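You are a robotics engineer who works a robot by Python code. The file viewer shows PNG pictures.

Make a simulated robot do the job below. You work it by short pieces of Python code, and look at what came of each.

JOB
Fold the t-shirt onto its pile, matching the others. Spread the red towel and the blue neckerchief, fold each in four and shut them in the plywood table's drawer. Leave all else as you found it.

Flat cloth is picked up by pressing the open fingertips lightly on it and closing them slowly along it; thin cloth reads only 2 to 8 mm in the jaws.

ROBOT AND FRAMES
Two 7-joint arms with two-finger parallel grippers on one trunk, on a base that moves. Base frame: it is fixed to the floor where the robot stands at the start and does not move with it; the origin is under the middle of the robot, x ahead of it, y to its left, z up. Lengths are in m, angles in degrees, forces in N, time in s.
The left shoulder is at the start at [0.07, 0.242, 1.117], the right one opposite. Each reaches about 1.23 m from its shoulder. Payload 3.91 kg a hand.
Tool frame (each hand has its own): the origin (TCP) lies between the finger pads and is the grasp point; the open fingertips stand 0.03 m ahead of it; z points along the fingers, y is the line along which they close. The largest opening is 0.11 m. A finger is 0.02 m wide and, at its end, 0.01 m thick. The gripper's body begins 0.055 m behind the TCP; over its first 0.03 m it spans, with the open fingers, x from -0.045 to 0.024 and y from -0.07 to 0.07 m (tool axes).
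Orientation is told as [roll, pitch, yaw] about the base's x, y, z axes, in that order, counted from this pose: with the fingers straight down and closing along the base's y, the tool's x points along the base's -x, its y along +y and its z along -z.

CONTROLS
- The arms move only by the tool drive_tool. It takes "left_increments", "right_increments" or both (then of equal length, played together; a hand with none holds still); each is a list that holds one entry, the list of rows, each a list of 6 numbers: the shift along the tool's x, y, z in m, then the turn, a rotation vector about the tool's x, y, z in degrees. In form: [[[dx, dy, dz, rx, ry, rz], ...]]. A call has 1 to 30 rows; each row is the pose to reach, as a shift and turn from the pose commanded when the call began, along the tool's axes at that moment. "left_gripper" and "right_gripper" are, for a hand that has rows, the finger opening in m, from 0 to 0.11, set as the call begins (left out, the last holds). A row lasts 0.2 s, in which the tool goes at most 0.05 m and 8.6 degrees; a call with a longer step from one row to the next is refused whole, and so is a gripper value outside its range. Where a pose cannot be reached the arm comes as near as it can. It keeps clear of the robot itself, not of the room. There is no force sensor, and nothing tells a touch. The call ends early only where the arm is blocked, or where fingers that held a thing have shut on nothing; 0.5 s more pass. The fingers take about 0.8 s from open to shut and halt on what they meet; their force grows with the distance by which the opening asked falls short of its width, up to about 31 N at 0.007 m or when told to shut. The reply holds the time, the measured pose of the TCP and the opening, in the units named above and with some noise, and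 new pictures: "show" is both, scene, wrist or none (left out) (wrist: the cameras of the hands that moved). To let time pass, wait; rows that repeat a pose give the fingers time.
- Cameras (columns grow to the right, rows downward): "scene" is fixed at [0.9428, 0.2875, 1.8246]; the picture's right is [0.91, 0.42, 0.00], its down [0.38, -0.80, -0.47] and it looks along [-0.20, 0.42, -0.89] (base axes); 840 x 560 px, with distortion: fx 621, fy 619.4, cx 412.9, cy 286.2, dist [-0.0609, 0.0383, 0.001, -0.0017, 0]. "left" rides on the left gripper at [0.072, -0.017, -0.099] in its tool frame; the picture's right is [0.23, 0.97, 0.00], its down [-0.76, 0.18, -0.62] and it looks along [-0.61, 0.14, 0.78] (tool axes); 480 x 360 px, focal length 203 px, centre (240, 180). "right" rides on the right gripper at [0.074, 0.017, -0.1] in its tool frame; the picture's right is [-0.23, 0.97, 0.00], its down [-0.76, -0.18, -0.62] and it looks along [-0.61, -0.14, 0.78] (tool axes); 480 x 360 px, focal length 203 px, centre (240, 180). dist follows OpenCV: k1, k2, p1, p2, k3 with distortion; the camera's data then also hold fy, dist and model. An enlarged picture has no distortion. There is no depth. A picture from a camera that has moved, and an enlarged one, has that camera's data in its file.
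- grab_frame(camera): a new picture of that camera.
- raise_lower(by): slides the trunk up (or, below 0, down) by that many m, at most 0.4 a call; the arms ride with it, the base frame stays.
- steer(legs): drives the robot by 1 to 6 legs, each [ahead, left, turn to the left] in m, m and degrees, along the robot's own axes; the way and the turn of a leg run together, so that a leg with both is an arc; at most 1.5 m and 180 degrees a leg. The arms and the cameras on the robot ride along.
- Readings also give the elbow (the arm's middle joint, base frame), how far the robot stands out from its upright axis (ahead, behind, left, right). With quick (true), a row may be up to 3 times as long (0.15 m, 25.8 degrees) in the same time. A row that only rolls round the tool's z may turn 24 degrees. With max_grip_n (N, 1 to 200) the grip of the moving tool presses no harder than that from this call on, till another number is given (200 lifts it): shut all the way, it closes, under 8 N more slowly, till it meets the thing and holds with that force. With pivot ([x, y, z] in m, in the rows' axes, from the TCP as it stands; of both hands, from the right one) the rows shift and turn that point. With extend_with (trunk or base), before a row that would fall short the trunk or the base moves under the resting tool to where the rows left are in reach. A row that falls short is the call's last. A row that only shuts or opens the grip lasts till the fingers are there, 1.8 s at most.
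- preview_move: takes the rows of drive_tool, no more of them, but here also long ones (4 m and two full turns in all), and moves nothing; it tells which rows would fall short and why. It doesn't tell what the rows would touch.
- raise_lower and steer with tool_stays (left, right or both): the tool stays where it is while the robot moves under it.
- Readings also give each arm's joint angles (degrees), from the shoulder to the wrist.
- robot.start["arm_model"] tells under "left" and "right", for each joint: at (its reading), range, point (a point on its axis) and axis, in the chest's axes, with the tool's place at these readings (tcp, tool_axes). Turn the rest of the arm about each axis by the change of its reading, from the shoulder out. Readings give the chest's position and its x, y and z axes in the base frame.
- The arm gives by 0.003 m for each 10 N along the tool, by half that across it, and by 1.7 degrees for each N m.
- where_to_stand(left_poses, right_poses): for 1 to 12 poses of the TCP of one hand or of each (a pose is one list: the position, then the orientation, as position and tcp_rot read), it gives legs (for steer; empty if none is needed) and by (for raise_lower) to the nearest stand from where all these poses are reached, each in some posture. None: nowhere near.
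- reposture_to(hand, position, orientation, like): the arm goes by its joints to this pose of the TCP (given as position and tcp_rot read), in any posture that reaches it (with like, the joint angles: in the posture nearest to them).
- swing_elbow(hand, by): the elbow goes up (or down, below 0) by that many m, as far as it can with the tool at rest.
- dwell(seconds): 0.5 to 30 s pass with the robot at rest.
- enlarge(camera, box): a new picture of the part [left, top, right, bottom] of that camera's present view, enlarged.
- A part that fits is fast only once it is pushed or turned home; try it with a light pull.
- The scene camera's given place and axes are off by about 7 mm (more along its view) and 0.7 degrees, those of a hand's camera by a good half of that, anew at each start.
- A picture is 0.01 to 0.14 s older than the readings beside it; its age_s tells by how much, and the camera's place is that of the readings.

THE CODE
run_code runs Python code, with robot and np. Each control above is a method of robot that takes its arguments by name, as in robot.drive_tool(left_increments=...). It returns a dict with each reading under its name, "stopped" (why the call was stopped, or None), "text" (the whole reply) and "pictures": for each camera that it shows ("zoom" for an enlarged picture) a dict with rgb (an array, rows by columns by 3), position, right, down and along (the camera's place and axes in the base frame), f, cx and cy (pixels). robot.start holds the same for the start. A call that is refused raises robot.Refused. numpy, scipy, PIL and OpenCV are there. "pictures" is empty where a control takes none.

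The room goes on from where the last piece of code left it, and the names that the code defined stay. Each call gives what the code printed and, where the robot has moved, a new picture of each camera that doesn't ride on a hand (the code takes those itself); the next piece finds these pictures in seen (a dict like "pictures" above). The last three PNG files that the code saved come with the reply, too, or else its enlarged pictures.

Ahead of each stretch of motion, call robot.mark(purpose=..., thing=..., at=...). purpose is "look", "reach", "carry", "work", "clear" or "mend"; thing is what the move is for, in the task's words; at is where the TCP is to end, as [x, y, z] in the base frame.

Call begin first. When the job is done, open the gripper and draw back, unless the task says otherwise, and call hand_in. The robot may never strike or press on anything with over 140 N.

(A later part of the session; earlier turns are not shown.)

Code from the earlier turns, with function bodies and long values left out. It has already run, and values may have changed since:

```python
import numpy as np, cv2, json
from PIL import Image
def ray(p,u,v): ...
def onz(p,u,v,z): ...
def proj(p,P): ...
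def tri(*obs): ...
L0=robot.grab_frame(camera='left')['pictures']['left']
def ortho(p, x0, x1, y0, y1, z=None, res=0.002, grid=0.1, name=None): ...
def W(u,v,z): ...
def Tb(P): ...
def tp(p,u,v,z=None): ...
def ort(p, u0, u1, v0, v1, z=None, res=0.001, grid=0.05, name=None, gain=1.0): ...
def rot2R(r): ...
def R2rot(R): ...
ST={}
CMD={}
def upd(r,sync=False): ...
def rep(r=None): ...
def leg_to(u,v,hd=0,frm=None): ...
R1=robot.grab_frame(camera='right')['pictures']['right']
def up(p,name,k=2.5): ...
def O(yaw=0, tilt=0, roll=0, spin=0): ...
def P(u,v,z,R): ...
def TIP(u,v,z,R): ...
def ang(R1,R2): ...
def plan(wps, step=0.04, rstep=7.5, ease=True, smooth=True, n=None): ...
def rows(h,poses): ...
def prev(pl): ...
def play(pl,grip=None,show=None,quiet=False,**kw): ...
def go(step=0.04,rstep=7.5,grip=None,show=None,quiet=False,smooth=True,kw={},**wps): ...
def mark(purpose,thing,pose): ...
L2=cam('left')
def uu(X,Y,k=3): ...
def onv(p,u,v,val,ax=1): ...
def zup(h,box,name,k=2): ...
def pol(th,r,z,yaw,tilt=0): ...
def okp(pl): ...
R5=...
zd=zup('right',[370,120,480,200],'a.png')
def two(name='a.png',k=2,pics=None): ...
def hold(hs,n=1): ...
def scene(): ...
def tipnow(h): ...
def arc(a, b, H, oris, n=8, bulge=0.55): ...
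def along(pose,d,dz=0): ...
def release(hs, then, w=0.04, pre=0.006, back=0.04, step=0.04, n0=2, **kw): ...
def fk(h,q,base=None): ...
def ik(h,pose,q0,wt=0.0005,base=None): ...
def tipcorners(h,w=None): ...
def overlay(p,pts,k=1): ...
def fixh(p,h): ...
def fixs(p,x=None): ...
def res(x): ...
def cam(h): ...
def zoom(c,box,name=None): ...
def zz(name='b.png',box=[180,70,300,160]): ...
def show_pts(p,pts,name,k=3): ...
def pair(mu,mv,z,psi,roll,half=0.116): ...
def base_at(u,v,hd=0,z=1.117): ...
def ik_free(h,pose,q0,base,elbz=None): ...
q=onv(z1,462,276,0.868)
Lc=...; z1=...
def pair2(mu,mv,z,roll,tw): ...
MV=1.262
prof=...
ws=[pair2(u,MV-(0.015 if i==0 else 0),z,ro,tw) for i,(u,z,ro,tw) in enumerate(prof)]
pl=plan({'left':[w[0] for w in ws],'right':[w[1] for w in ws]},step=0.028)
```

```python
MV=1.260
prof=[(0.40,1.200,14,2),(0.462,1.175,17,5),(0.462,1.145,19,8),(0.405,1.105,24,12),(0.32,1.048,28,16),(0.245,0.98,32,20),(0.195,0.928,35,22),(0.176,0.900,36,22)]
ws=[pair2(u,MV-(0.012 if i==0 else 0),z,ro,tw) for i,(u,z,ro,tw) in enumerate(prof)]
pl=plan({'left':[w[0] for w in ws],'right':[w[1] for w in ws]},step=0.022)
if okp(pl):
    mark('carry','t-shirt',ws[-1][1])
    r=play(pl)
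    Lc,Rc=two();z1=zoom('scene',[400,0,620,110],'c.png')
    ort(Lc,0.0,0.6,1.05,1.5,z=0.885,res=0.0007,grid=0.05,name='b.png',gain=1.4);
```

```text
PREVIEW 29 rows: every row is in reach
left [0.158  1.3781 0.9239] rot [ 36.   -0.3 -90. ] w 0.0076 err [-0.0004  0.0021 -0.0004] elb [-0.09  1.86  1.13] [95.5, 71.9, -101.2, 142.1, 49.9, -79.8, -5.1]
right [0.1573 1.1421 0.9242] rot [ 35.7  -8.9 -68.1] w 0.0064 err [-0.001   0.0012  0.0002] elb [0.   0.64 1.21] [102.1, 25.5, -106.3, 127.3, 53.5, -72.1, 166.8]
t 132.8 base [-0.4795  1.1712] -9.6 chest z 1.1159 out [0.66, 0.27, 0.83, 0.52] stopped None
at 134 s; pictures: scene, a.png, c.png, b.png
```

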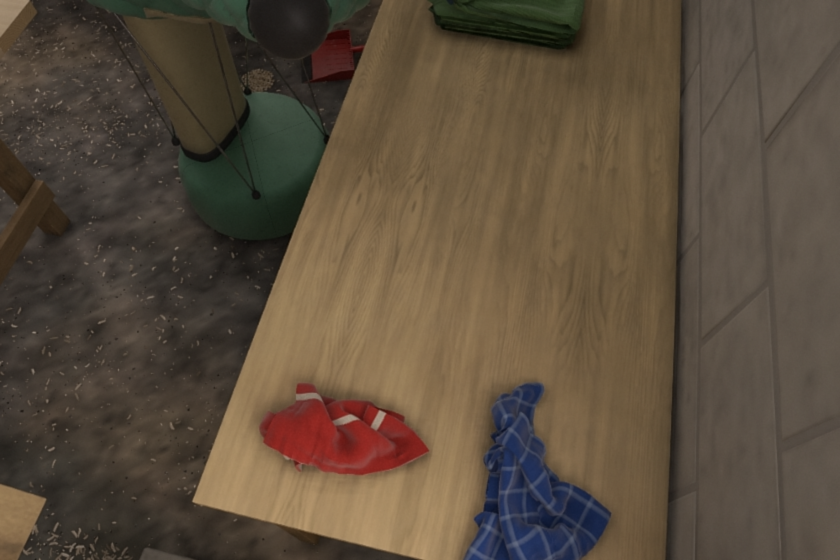

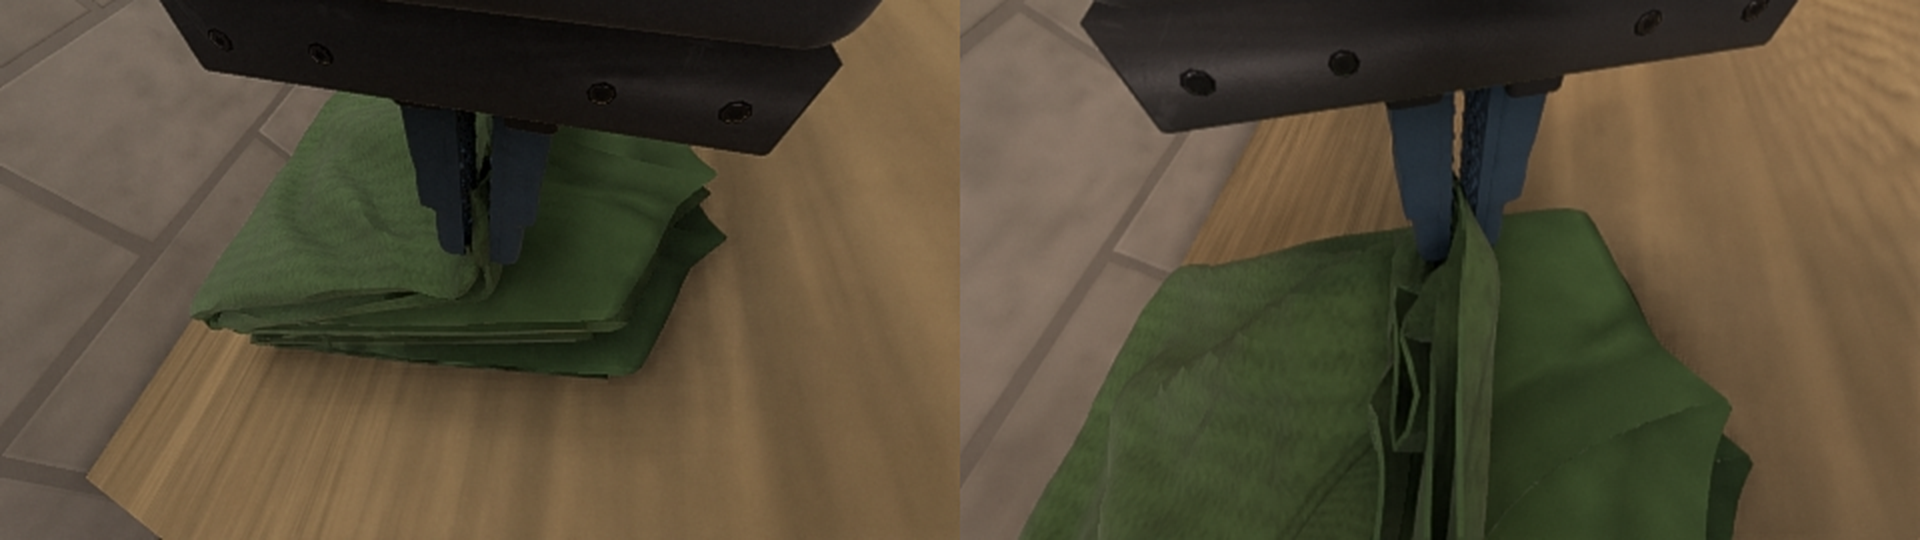

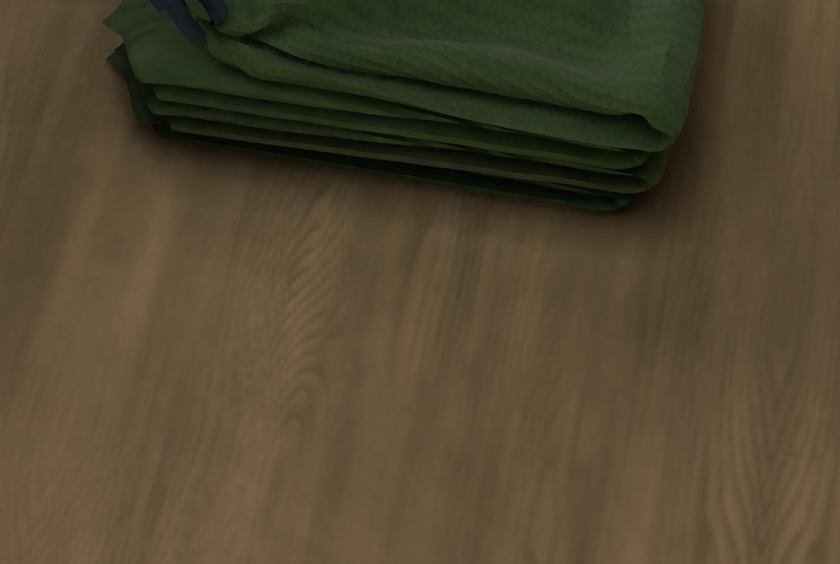

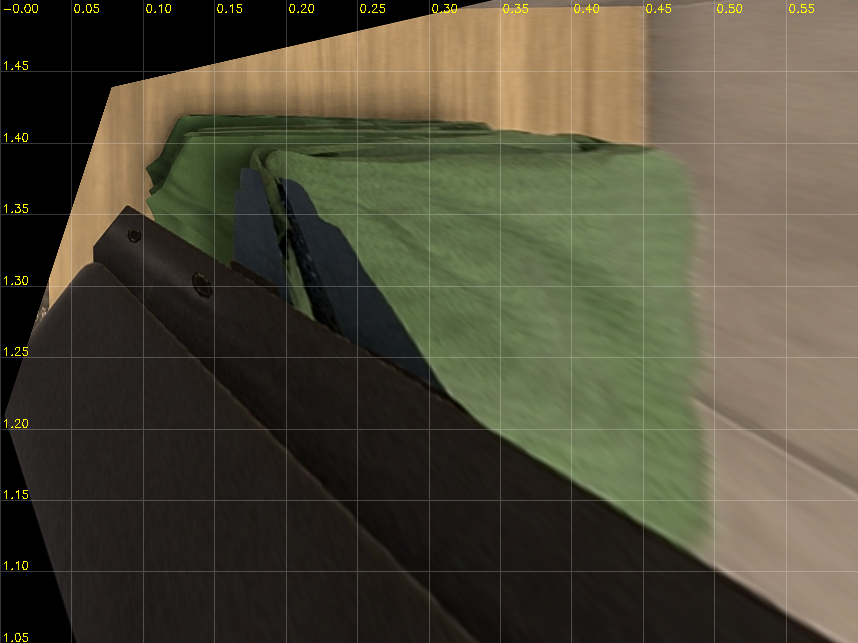

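```python
a=pair2(0.161,MV,0.892,31,22)
mark('carry','t-shirt',a[1])
r=go(step=0.012,left=[a[0]],right=[a[1]])
ws=[pair2(0.158,MV,0.895,29,22),pair2(0.155,MV,0.897,27,22)]
st0=dict(CMD);CMD['left'],CMD['right']=ws[-1]
w2=[pair2(0.12,MV,0.896,19,22),pair2(0.085,MV,0.902,10,24),pair2(0.075,MV,0.95,4,30)]
lw=[w[0] for w in w2]+[P(0.14,1.30,1.10,O(-45))];rw=[w[1] for w in w2]+[P(0.12,1.02,1.08,O(-20))]
pl=plan({'left':lw,'right':rw},step=0.03);CMD.update(st0)
pl={'left':[w[0] for w in ws]+pl['left'],'right':[w[1] for w in ws]+pl['right']}
if okp(pl):
    mark('clear','t-shirt',rw[-1])
    r=play(pl,grip=0.04)
    Lc,Rc=two();z1=zoom('scene',[400,0,620,110],'c.png')
    ort(Lc,0.0,0.6,1.05,1.5,z=0.885,res=0.0007,grid=0.05,name='b.png',gain=1.4);
```

```text
left [0.1457 1.3775 0.9174] rot [ 31.1  -0.1 -89.9] w 0.0076 err [ 0.0001  0.0015 -0.0003] elb [-0.09  1.86  1.13] [95.7, 71.7, -101.0, 142.0, 55.2, -80.7, -6.0]
right [0.1446 1.1433 0.9183] rot [ 31.   -9.1 -68. ] w 0.0066 err [-0.0006  0.0014  0.0009] elb [0.01 0.64 1.19] [99.1, 25.4, -102.9, 127.1, 57.7, -76.4, 164.1]
t 134.9 base [-0.4795  1.1712] -9.6 chest z 1.1159 out [0.66, 0.27, 0.83, 0.52] stopped None
PREVIEW 13 rows: every row is in reach
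left [0.1397 1.3017 1.0997] rot [  0.   0. -45.] w 0.0396 err [-0.0003  0.0017 -0.0003] elb [-0.    1.78  1.23] [111.6, 57.9, -92.6, 126.1, 108.1, -95.7, 33.5]
right [0.1199 1.0211 1.0806] rot [ -0.1   0.1 -19.9] w 0.0395 err [-0.0001  0.0011  0.0006] elb [-0.07  0.56  1.24] [104.9, 36.9, -88.1, 119.1, 105.3, -93.6, 93.0]
t 138.5 base [-0.4796  1.1712] -9.6 chest z 1.1165 out [0.67, 0.27, 0.76, 0.61] stopped None
at 138 s; pictures: scene, a.png, c.png, b.png
```

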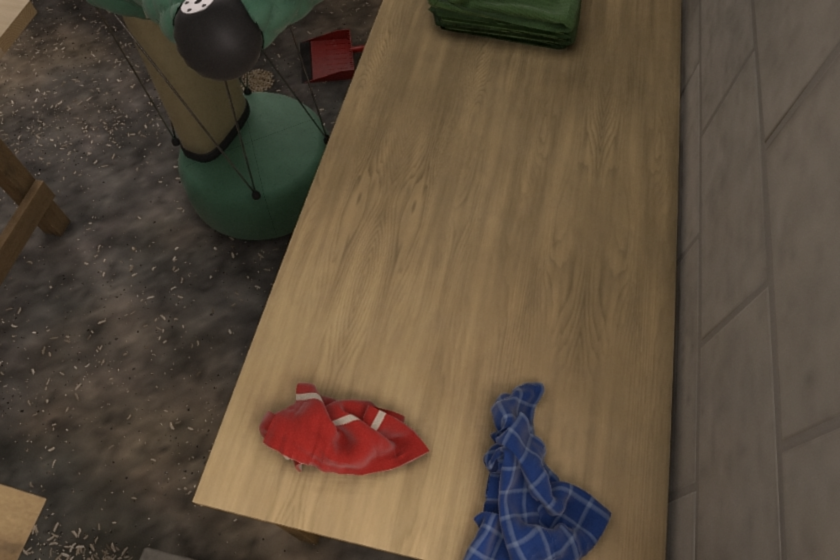

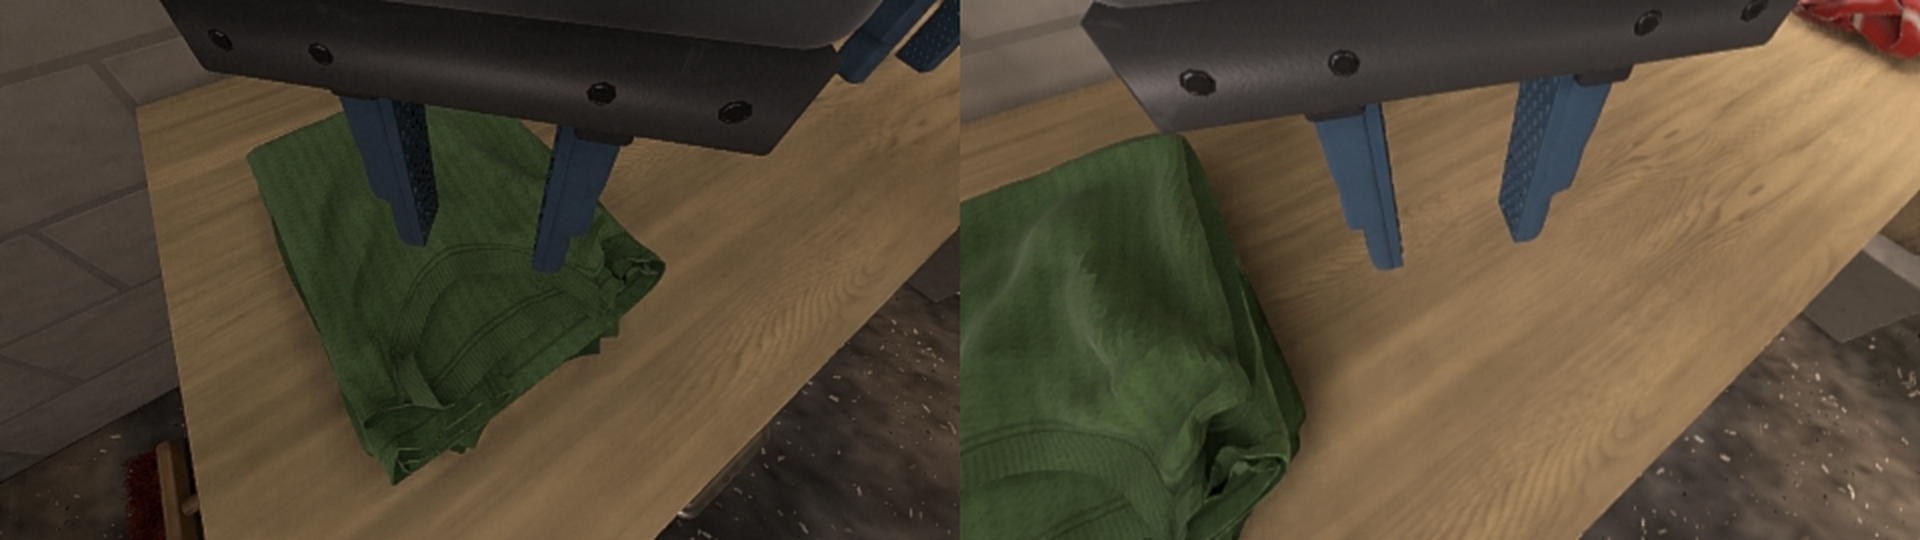

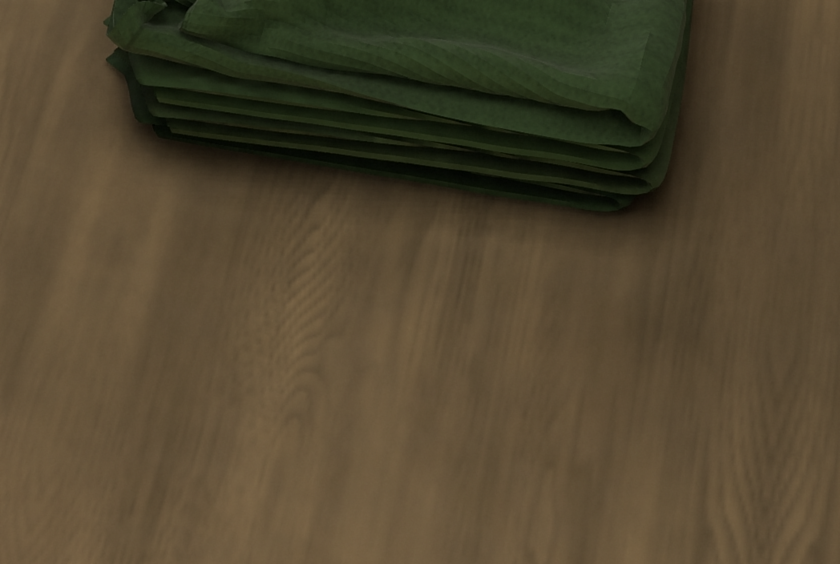

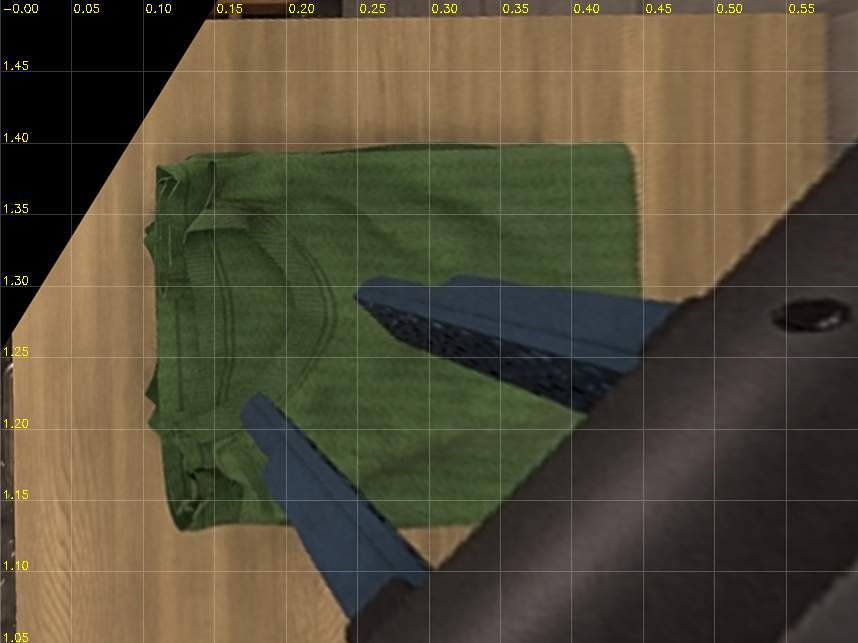

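```python
def zu(h,X0,Y0,X1,Y1,name,gain=1.5,k=2):
    # box in upright picture pixels (480x360)
    p=zoom(h,[480-X1,360-Y1,480-X0,360-Y0]);im=Image.fromarray(np.clip(np.rot90(p['rgb'],2)*gain,0,255).astype(np.uint8));im.resize((im.width*k,im.height*k),Image.LANCZOS).save(name);return p
a=zu('left',160,190,360,340,'a.png');b=zu('right',0,220,190,360,'b.png')
```

```text
at 138 s; pictures: a.png, b.png
```

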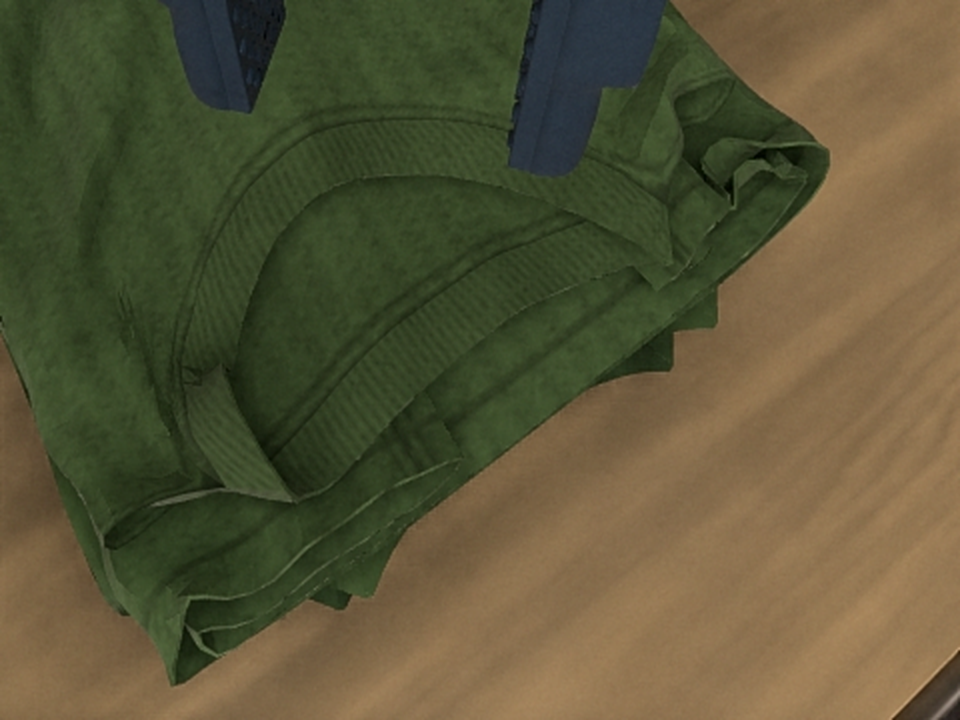

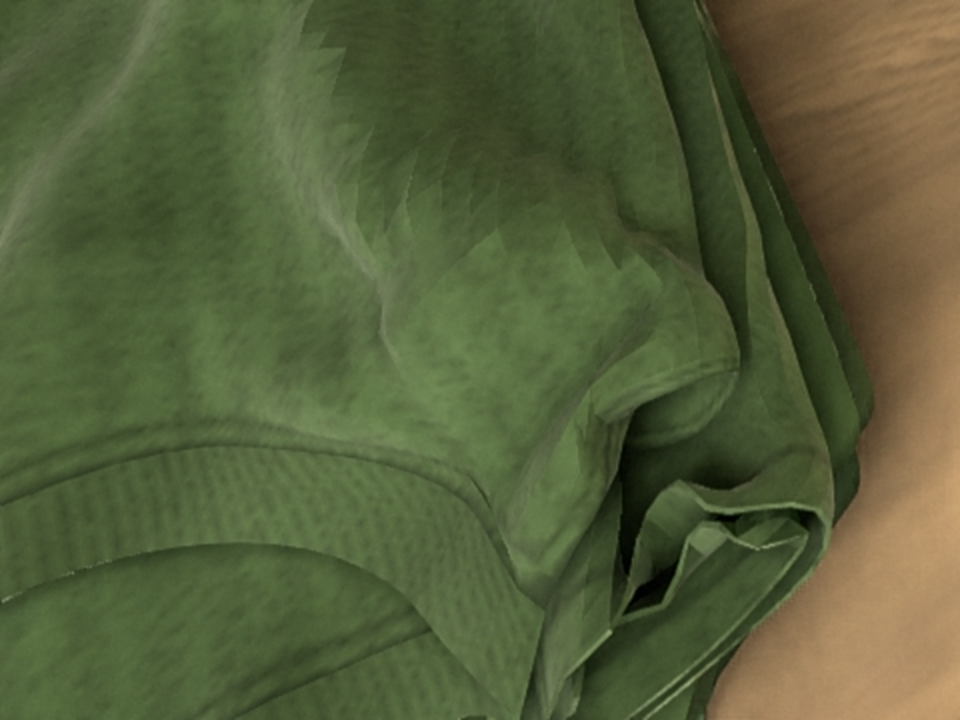

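```python
def uz(X,Y,k=2): return (479.5-X/k,359.5-Y/k)
for n,o in dict(rcorner=[(a,*uz(735,82)),(b,*uz(737,372))],rridge=[(a,*uz(672,100)),(b,*uz(600,400))],hemR=[(a,*uz(828,150)),(b,*uz(828,520))],flap=[(a,*uz(703,165)),(b,*uz(680,483))],neckin=[(a,*uz(590,220)),(b,*uz(432,630))],rc2=[(z1,183,30),(b,*uz(737,372))]).items():
    X,e=tri(*o);print(n,Tb(X),e)
for z in (0.88,0.89,0.90):
    print(z,'Lcorner',tp(a,*uz(108,545),z),'Ledge',tp(a,*uz(220,488),z),'Ltip',tp(a,*uz(297,500),z),'hemL',tp(a,*uz(176,684),z),'Rtip',tp(a,*uz(660,290),z))
```

```text
rcorner [0.162  1.142  0.8941] [0.0003, 0.0003]
rridge [0.1686 1.1695 0.9012] [0.002, 0.002]
hemR [0.1236 1.1334 0.8924] [0.0029, 0.0029]
flap [0.1492 1.1652 0.8787] [0.0013, 0.0013]
neckin [0.1501 1.2164 0.8881] [0.0006, 0.0006]
rc2 [0.1608 1.1413 0.8969] [0.0001, 0.0001]
0.88 Lcorner [0.1494 1.388  0.88  ] Ledge [0.1457 1.3552 0.88  ] Ltip [0.1313 1.3378 0.88  ] hemL [0.1108 1.3847 0.88  ] Rtip [0.1222 1.2088 0.88  ]
0.89 Lcorner [0.1471 1.3866 0.89  ] Ledge [0.1435 1.3548 0.89  ] Ltip [0.1296 1.3379 0.89  ] hemL [0.1097 1.3834 0.89  ] Rtip [0.1207 1.213  0.89  ]
0.9 Lcorner [0.1448 1.3851 0.9   ] Ledge [0.1413 1.3544 0.9   ] Ltip [0.1279 1.338  0.9   ] hemL [0.1086 1.382  0.9   ] Rtip [0.1193 1.2172 0.9   ]
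at 138 s; pictures: none, as the robot has not moved
```

```python
def zs(box,name,gain=1.4,k=1.5):
    p=zoom('scene',box);im=Image.fromarray(np.clip(p['rgb']*gain,0,255).astype(np.uint8));im.resize((int(im.width*k),int(im.height*k)),Image.LANCZOS).save(name);return p
ZT=zs([250,365,440,492],'a.png');ZB=zs([440,375,640,560],'b.png',gain=1.7)
hl=zu('left',300,270,420,360,'c.png')
```

```text
at 138 s; pictures: a.png, b.png, c.png
```

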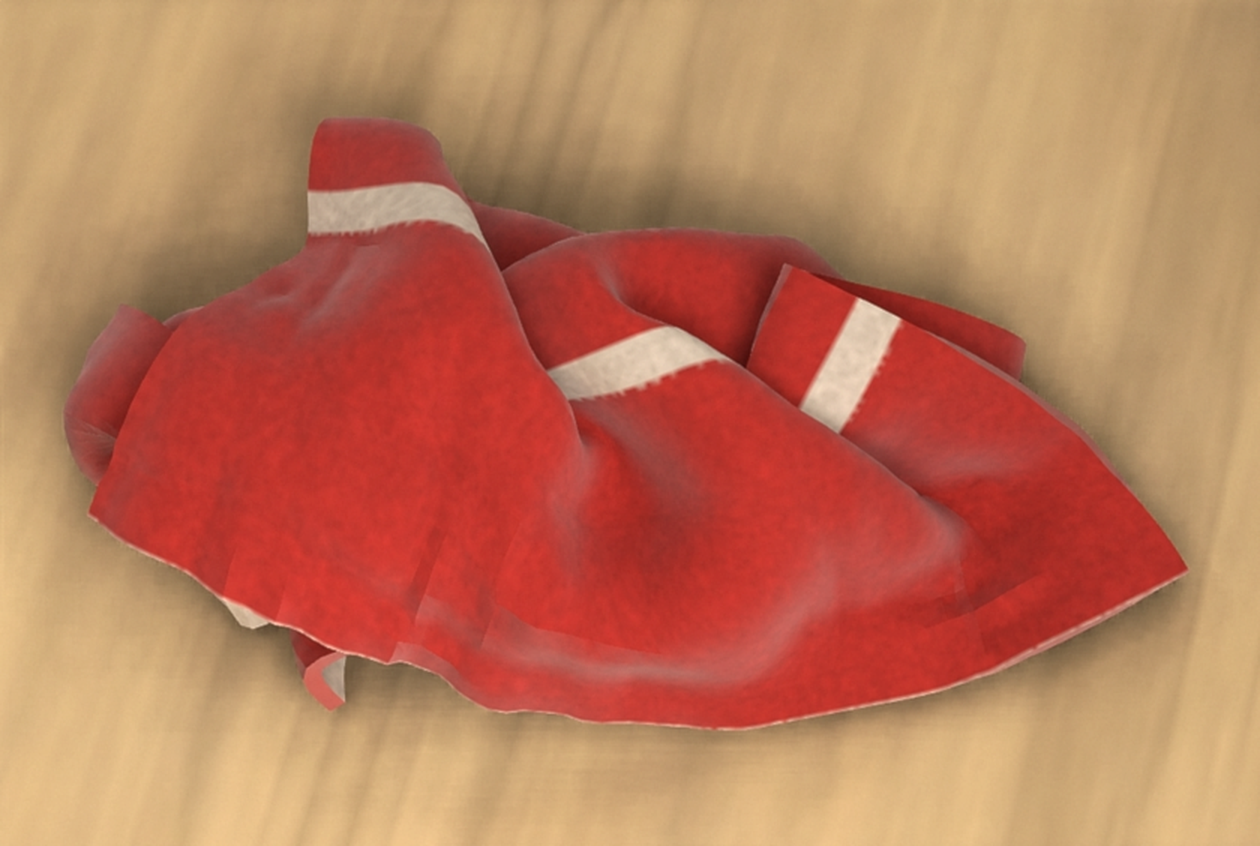

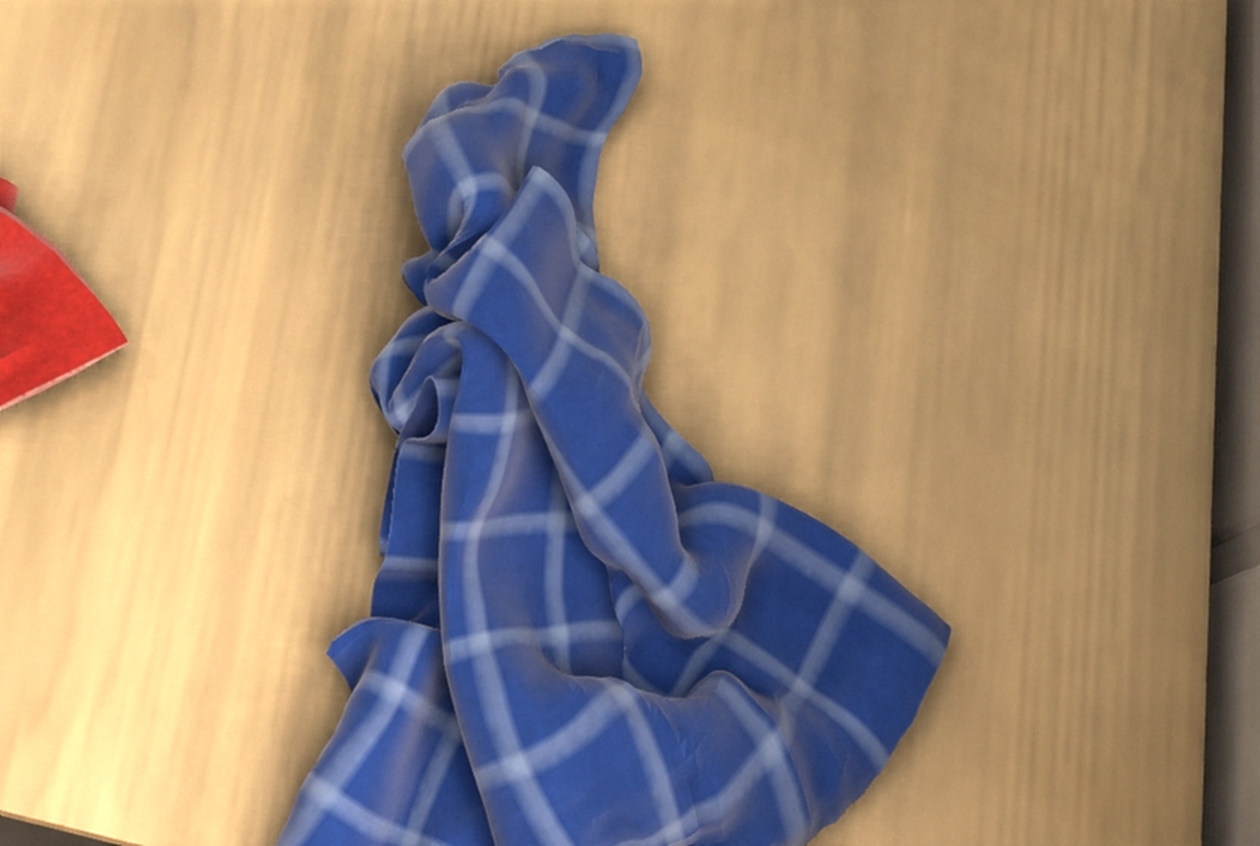

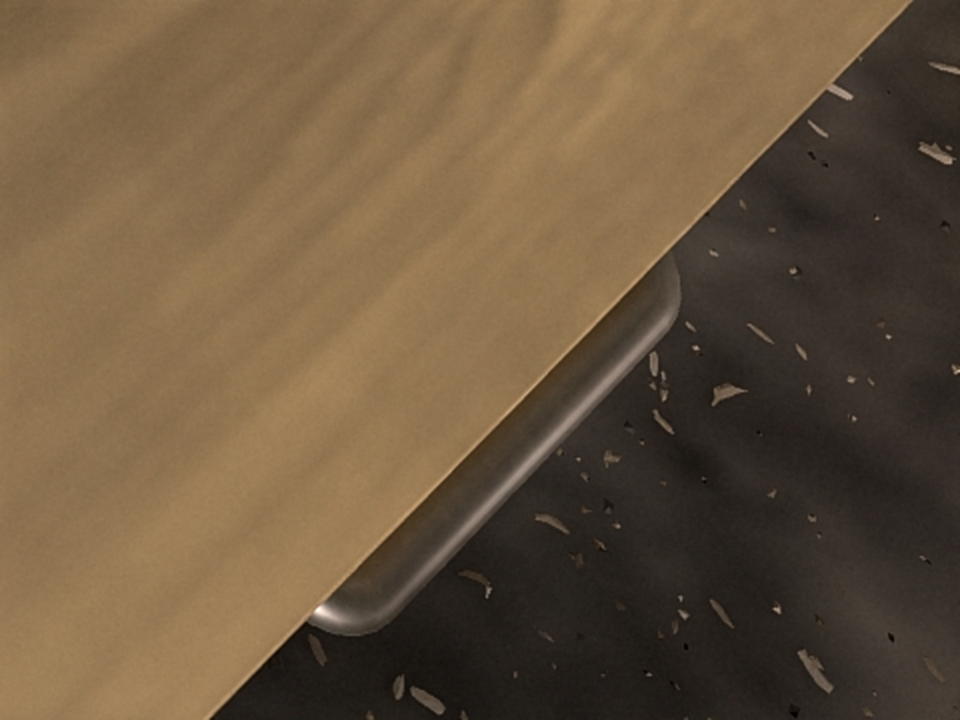

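```python
R1f=fixh(R1,'right');L2f=fixh(L2,'left');L0f=fixh(L0,'left');R5f=fixh(R5,'right');zdf=fixh(zd,'right')
k=1.5
X,e=tri((ZT,1187/k,570/k),(R1f,*uu(188,575,2.5)),(L2f,*uu(255,932)));print('A',Tb(X),e)
X,e=tri((ZT,90/k,515/k),(L0f,*uu(1348,686)));print('B',Tb(X),e)
X,e=tri((ZT,308/k,235/k),(L0f,*uu(1105,662)));print('stripe',Tb(X),e)
X,e=tri((hl,*uz(672,305)),(zdf,*uz(155,428)));print('handle right corner',Tb(X),e)
for z in (0.74,0.75,0.76): print(z,tp(hl,*uz(668,305),z),tp(hl,*uz(360,618),z))
Image.fromarray(np.rot90(L0['rgb'],2)[150:280,320:480]).resize((1120,910),Image.LANCZOS).save('a.png')
ort(ZT,0.0,0.4,0.03,0.3,z=0.85,res=0.0004,grid=0.02,name='b.png',gain=1.3);
```

```text
A [0.333  0.1643 0.8279] [0.0037, 0.0032, 0.0057]
B [0.0902 0.1109 0.8656] [0.0041, 0.0041]
stripe [0.112  0.1945 0.8404] [0.0052, 0.0052]
handle right corner [-0.0329  1.0935  0.7525] [0.0085, 0.0085]
0.74 [-0.0272  1.0847  0.74  ] [-0.028   1.1932  0.74  ]
0.75 [-0.0249  1.0903  0.75  ] [-0.0257  1.1964  0.75  ]
0.76 [-0.0227  1.096   0.76  ] [-0.0234  1.1997  0.76  ]
at 138 s; pictures: a.png, b.png
```

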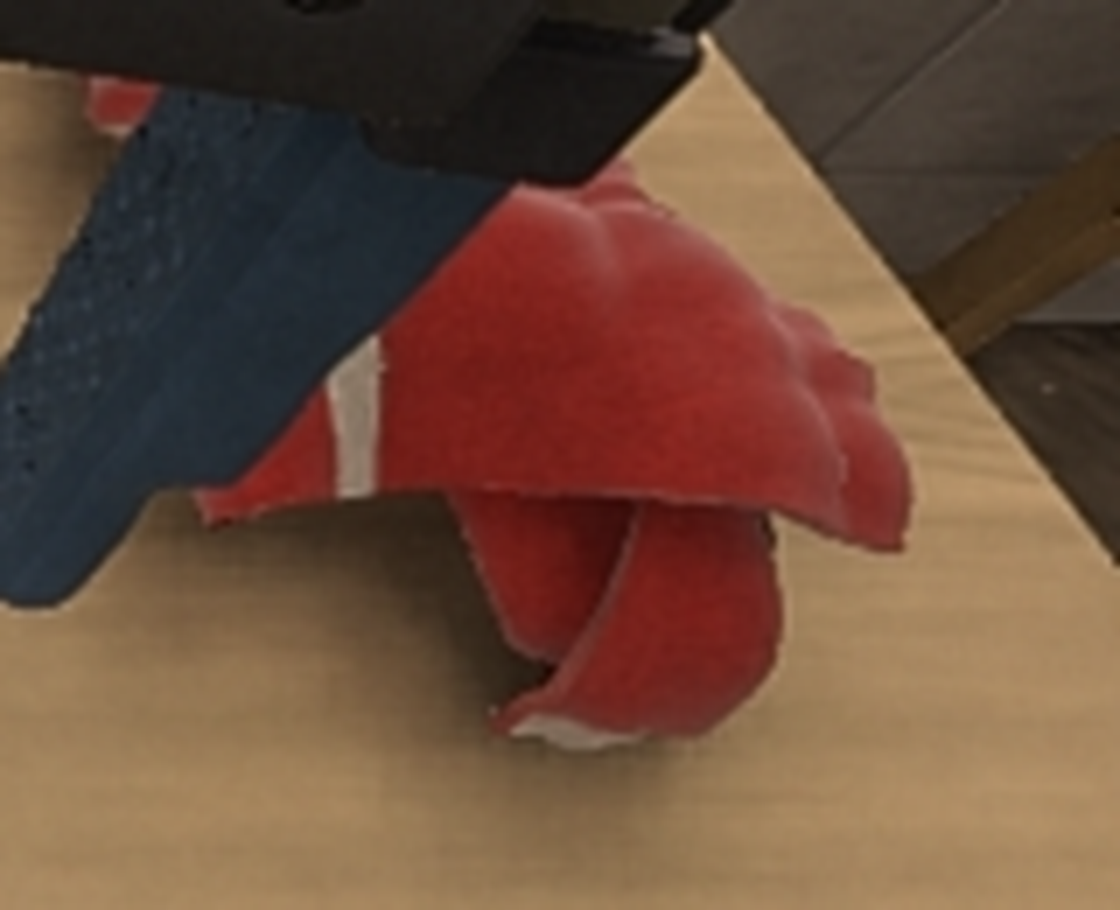

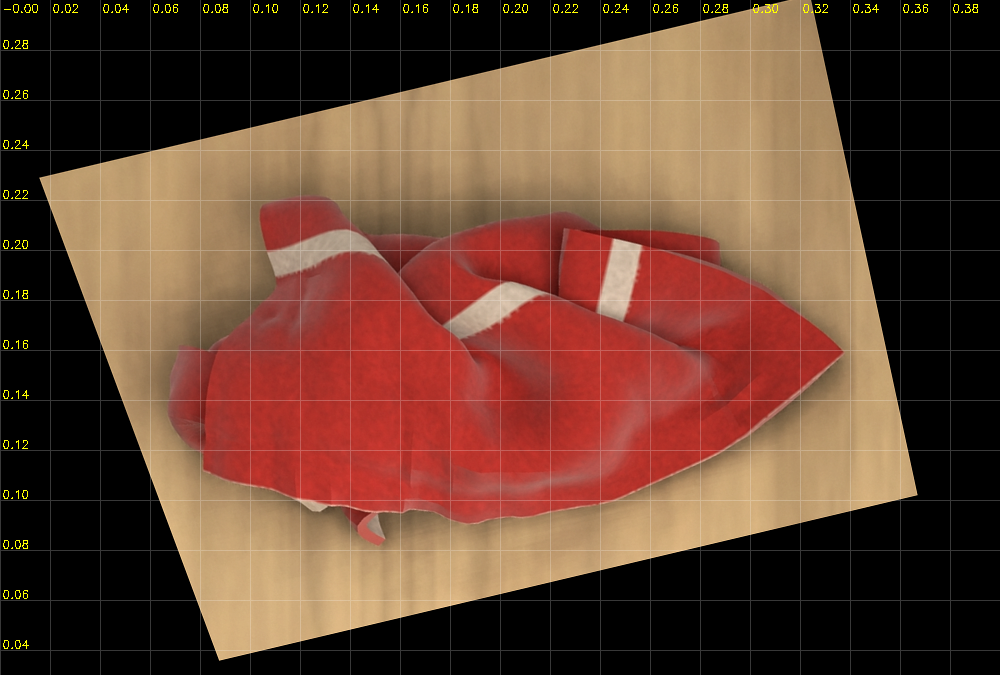

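```python
l=leg_to(-0.34,0.82,-35);print(l)
mark('reach','red towel',P(0.14,0.43,1.08,O()))
r=robot.steer(legs=[l]);upd(r,True);rep()
Lc,Rc=two()
RB=O(105,0,-45);RA=O(-140)
rw=[P(0.02,0.22,1.02,O(40,0,-15)),TIP(0.045,0.115,0.915,RB)]
lw=[P(0.30,0.36,1.03,O(-110)),TIP(0.314,0.166,0.875,RA)]
pl=plan({'left':lw,'right':rw});prev(pl);
B=(np.array(ST['chest axes']).T,np.array(ST['chest position'])+[0.012,0.01,-0.012])
for w in rw:
    q,e=ik_free('right',w,np.array(ST['right_joint angles'])+[0,30,0,0,0,0,-120],B,1.17);print(q.round(0),[Tb(x).round(2) for x in fk('right',q,B)[2][[1,3,5]]])
```

```text
[0.26461341776347547, -0.27419835511914425, -25.400000000000006]
left [0.2758 0.6693 1.0992] rot [  0.    0.  -70.5] w 0.0396 err [0. 0. 0.] elb [0.35 1.16 1.23] [111.6, 57.9, -92.6, 126.1, 108.0, -95.7, 33.5]
right [0.1376 0.4245 1.08  ] rot [ -0.1   0.1 -45.3] w 0.0395 err [0. 0. 0.] elb [-0.23  0.09  1.24] [104.9, 36.9, -88.1, 119.2, 105.3, -93.6, 93.2]
t 142.0 base [-0.3413  0.8201] -35.0 chest z 1.1164 out [0.67, 0.27, 0.76, 0.61] stopped None
PREVIEW 22 rows: every row is in reach
[105.  63. -95. 127.  86. -90. -11.] [array([-0.42,  0.58,  1.1 ]), array([-0.46,  0.04,  1.17]), array([-0.01,  0.26,  1.2 ])]
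[ 125.   76. -134.  119.  106.  -35. -108.] [array([-0.42,  0.58,  1.1 ]), array([-0.6 ,  0.07,  1.17]), array([-0.11,  0.07,  1.07])]
at 142 s; pictures: scene, a.png
```

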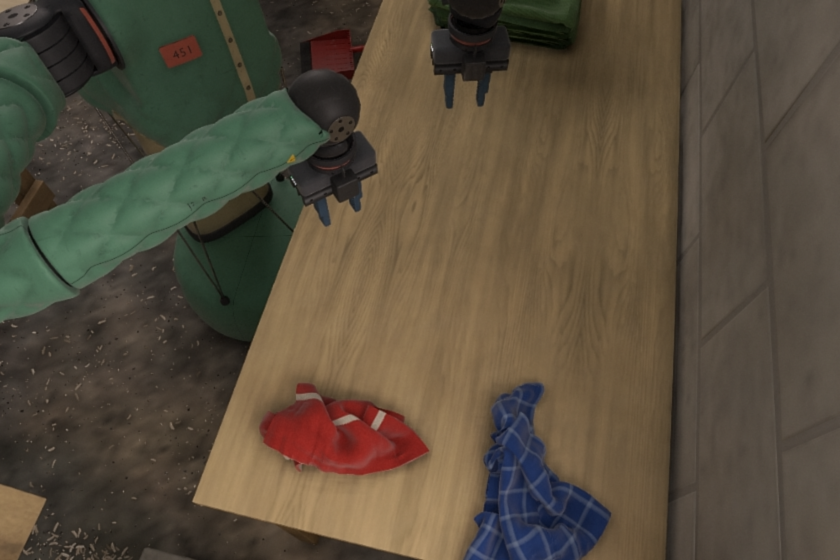

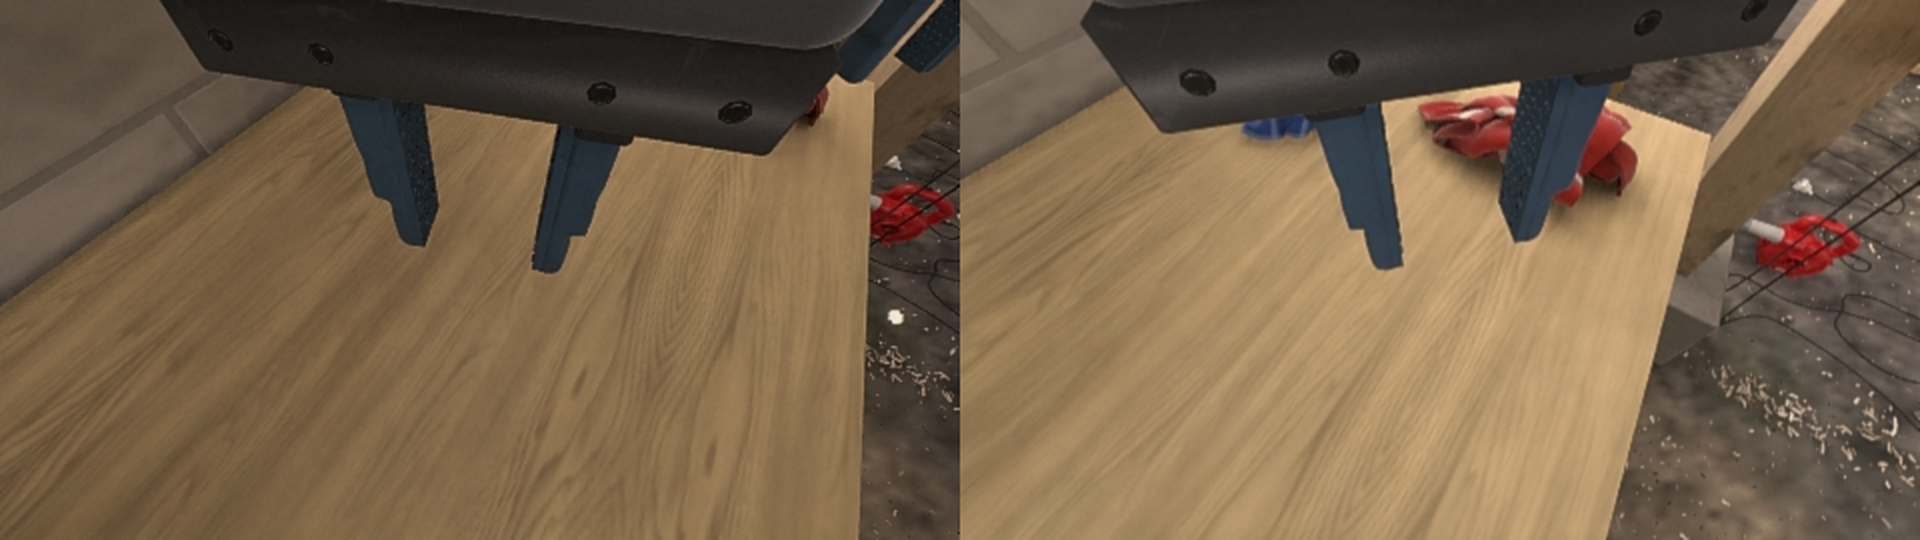

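```python
mark('reach','red towel',rw[-1])
r=play(pl,grip={'left':0.036,'right':0.04})
Lc,Rc=two();ZT2=zs([250,365,440,492],'b.png',k=1)
ort(Lc,0.2,0.42,0.07,0.27,z=0.824,res=0.0004,grid=0.02,name='c.png',gain=1.3);
```

```text
left [0.3157 0.1659 0.9048] rot [  -0.3    0.  -140. ] w 0.0356 err [ 0.0017 -0.0001 -0.0002] elb [0.31 0.68 1.14] [92.3, 5.2, -95.5, 64.2, 94.2, -86.0, -46.2]
right [0.0243 0.1092 0.936 ] rot [-45.3  -0.1 104.8] w 0.0395 err [-0.0002 -0.0003 -0.0002] elb [-0.61  0.07  1.11] [85.4, 79.3, -89.5, 120.0, 96.3, -42.3, -103.3]
t 147.6 base [-0.3414  0.8203] -35.0 chest z 1.116 out [0.97, 0.27, 0.34, 0.86] stopped None
at 148 s; pictures: scene, a.png, b.png, c.png
```

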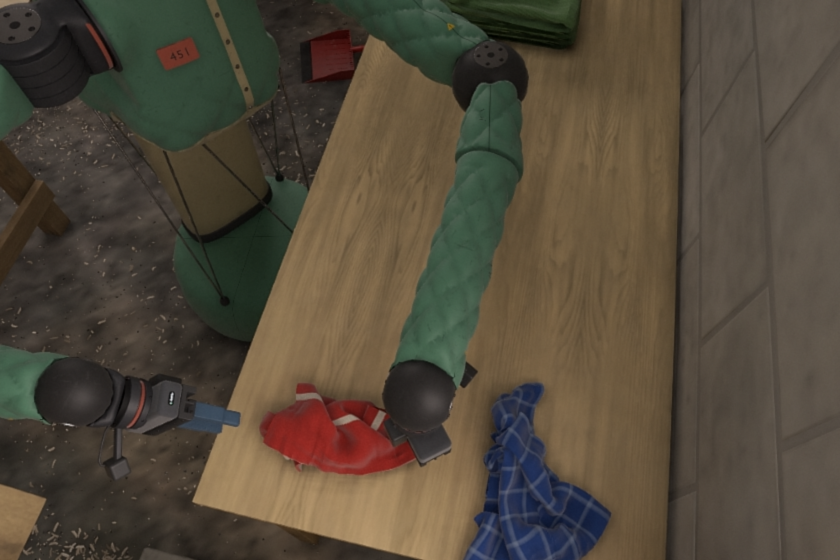

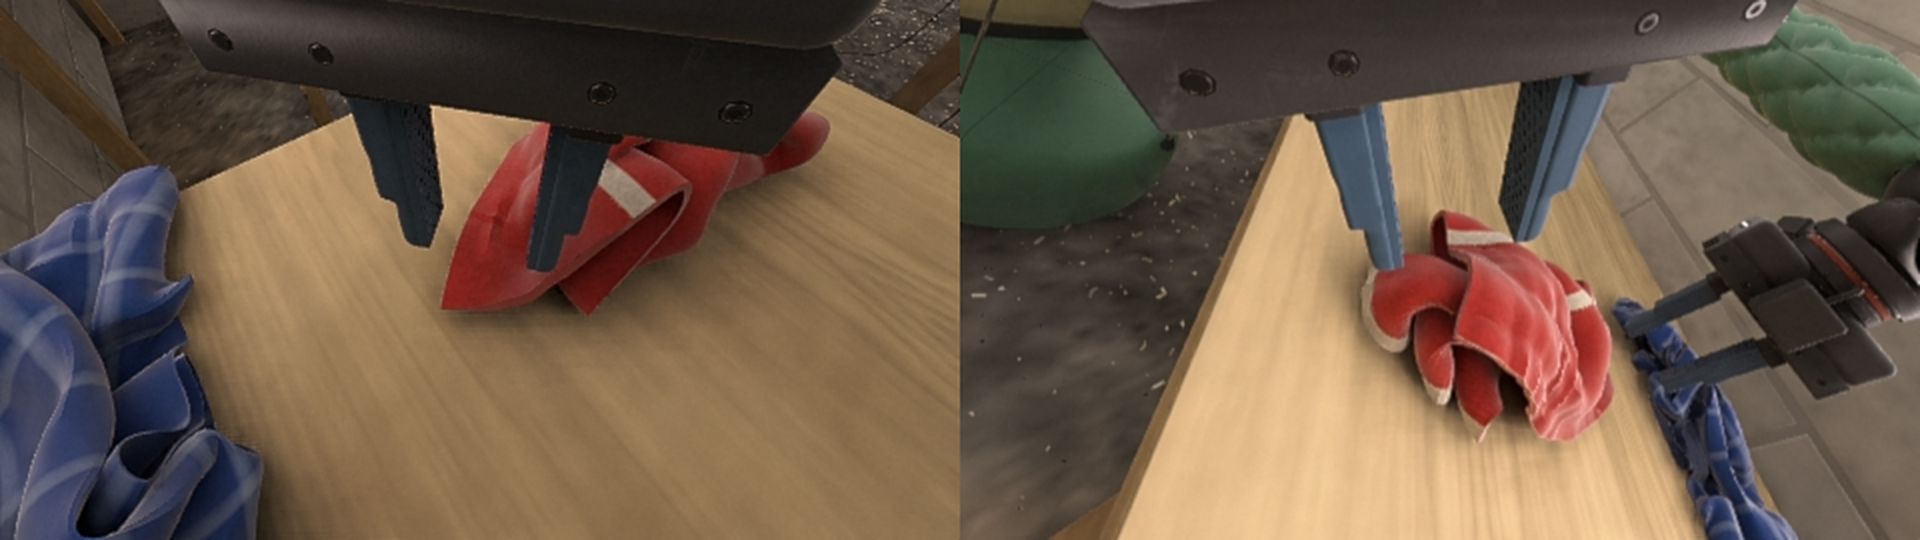

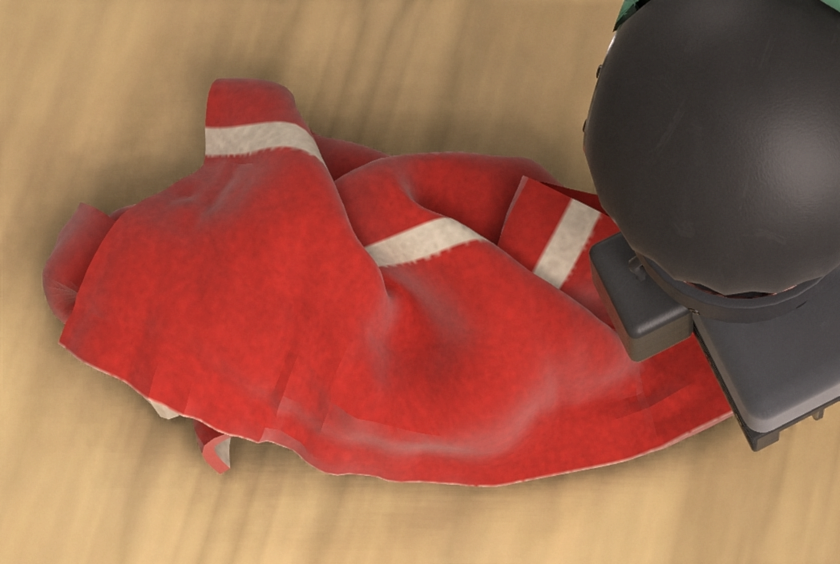

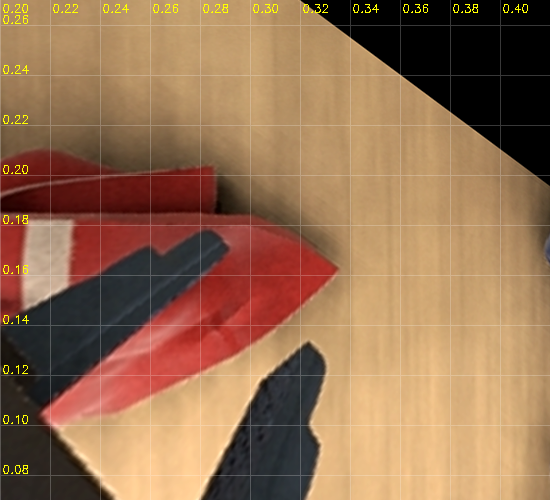

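```python
zr=zu('right',190,180,340,320,'a.png',gain=1.0);zl=zu('left',190,160,370,270,'b.png',gain=1.2)
print(zr['rgb'].shape)
def u2(X,Y,side): return uu(X-(960 if side=='r' else 0),Y+180,2)
X,e=tri((ZT,90/1.5,515/1.5),(Rc,*u2(1453,341,'r')));print('B',Tb(X),e)
X,e=tri((ZT,308/1.5,235/1.5),(Rc,*u2(1449,244,'r')));print('stripe',Tb(X),e)
X,e=tri((ZT,1187/1.5,570/1.5),(Lc,*u2(441,308,'l')));print('A',Tb(X),e)
X,e=tri((ZT,1025/1.5,342/1.5),(Lc,*u2(587,314,'l')));print('D',Tb(X),e)
X,e=tri((ZT,785/1.5,265/1.5),(Lc,*u2(691,187,'l')));print('C',Tb(X),e)
X,e=tri((ZT,390/1.5,660/1.5),(Rc,*u2(1527,388,'r')));print('edge',Tb(X),e)
```

```text
(360, 480, 3)
B [0.0883 0.1066 0.869 ] [0.0018, 0.0018]
stripe [0.1111 0.1877 0.8485] [0.0016, 0.0016]
A [0.3363 0.1639 0.8291] [0.0004, 0.0004]
D [0.2879 0.2057 0.8354] [0.0023, 0.0023]
C [0.2305 0.1997 0.8704] [0.0031, 0.0031]
edge [0.1605 0.1006 0.8543] [0.0055, 0.0055]
at 148 s; pictures: a.png, b.png
```

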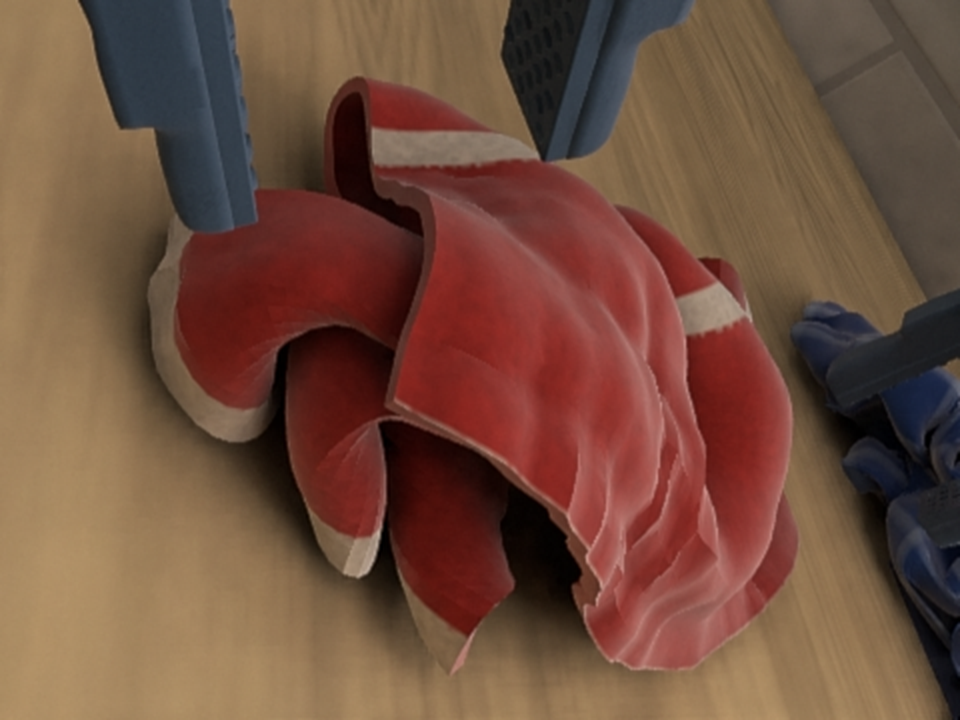

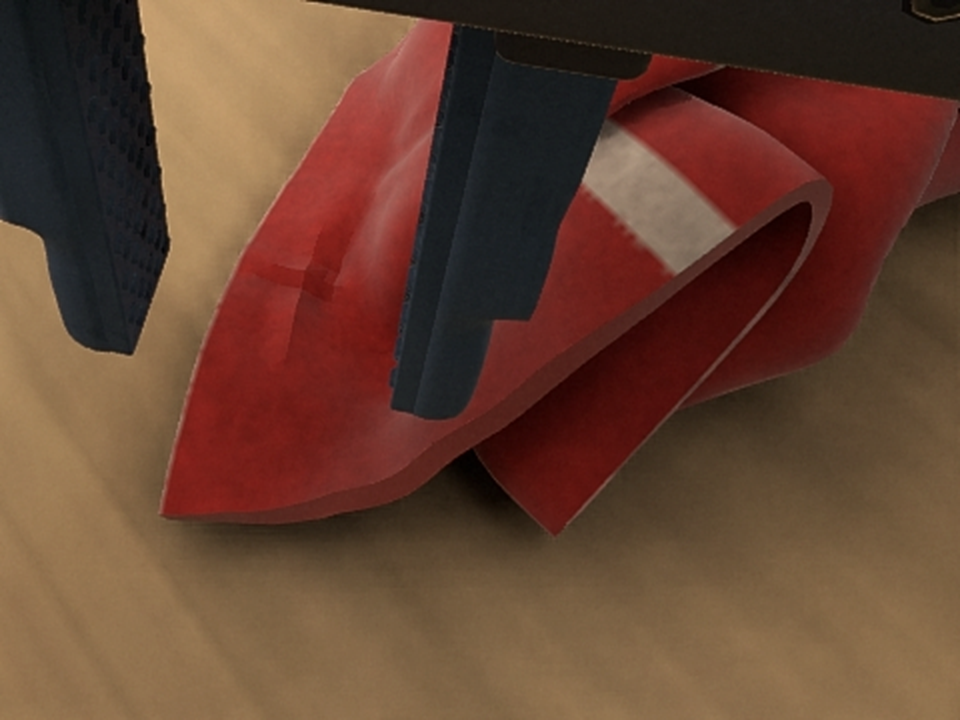

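```python
rw=[TIP(0.066,0.108,0.880,RB),TIP(0.082,0.111,0.873,RB),TIP(0.104,0.116,0.872,RB)]
lw=[TIP(0.316,0.162,0.85,RA),TIP(0.316,0.161,0.833,RA),TIP(0.316,0.161,0.8185,RA)]
mark('reach','red towel',rw[-1])
r=go(step=0.014,left=lw,right=rw,grip={'right':0.033})
zz(box=[170,70,310,175]);
```

```text
left [0.3172 0.1612 0.8523] rot [  -0.5   -0.1 -139.9] w 0.0356 err [0.0012 0.0002 0.0038] elb [0.3  0.67 1.11] [89.4, 4.1, -97.0, 62.1, 92.9, -83.3, -47.1]
right [0.0833 0.1105 0.8933] rot [-45.3  -0.2 104.8] w 0.0325 err [-0.0002 -0.      0.0001] elb [-0.55  0.05  1.1 ] [84.4, 72.2, -92.6, 115.0, 92.3, -38.4, -100.7]
t 149.7 base [-0.3414  0.8203] -35.0 chest z 1.1162 out [0.98, 0.27, 0.33, 0.84] stopped None
at 150 s; pictures: scene, b.png
```

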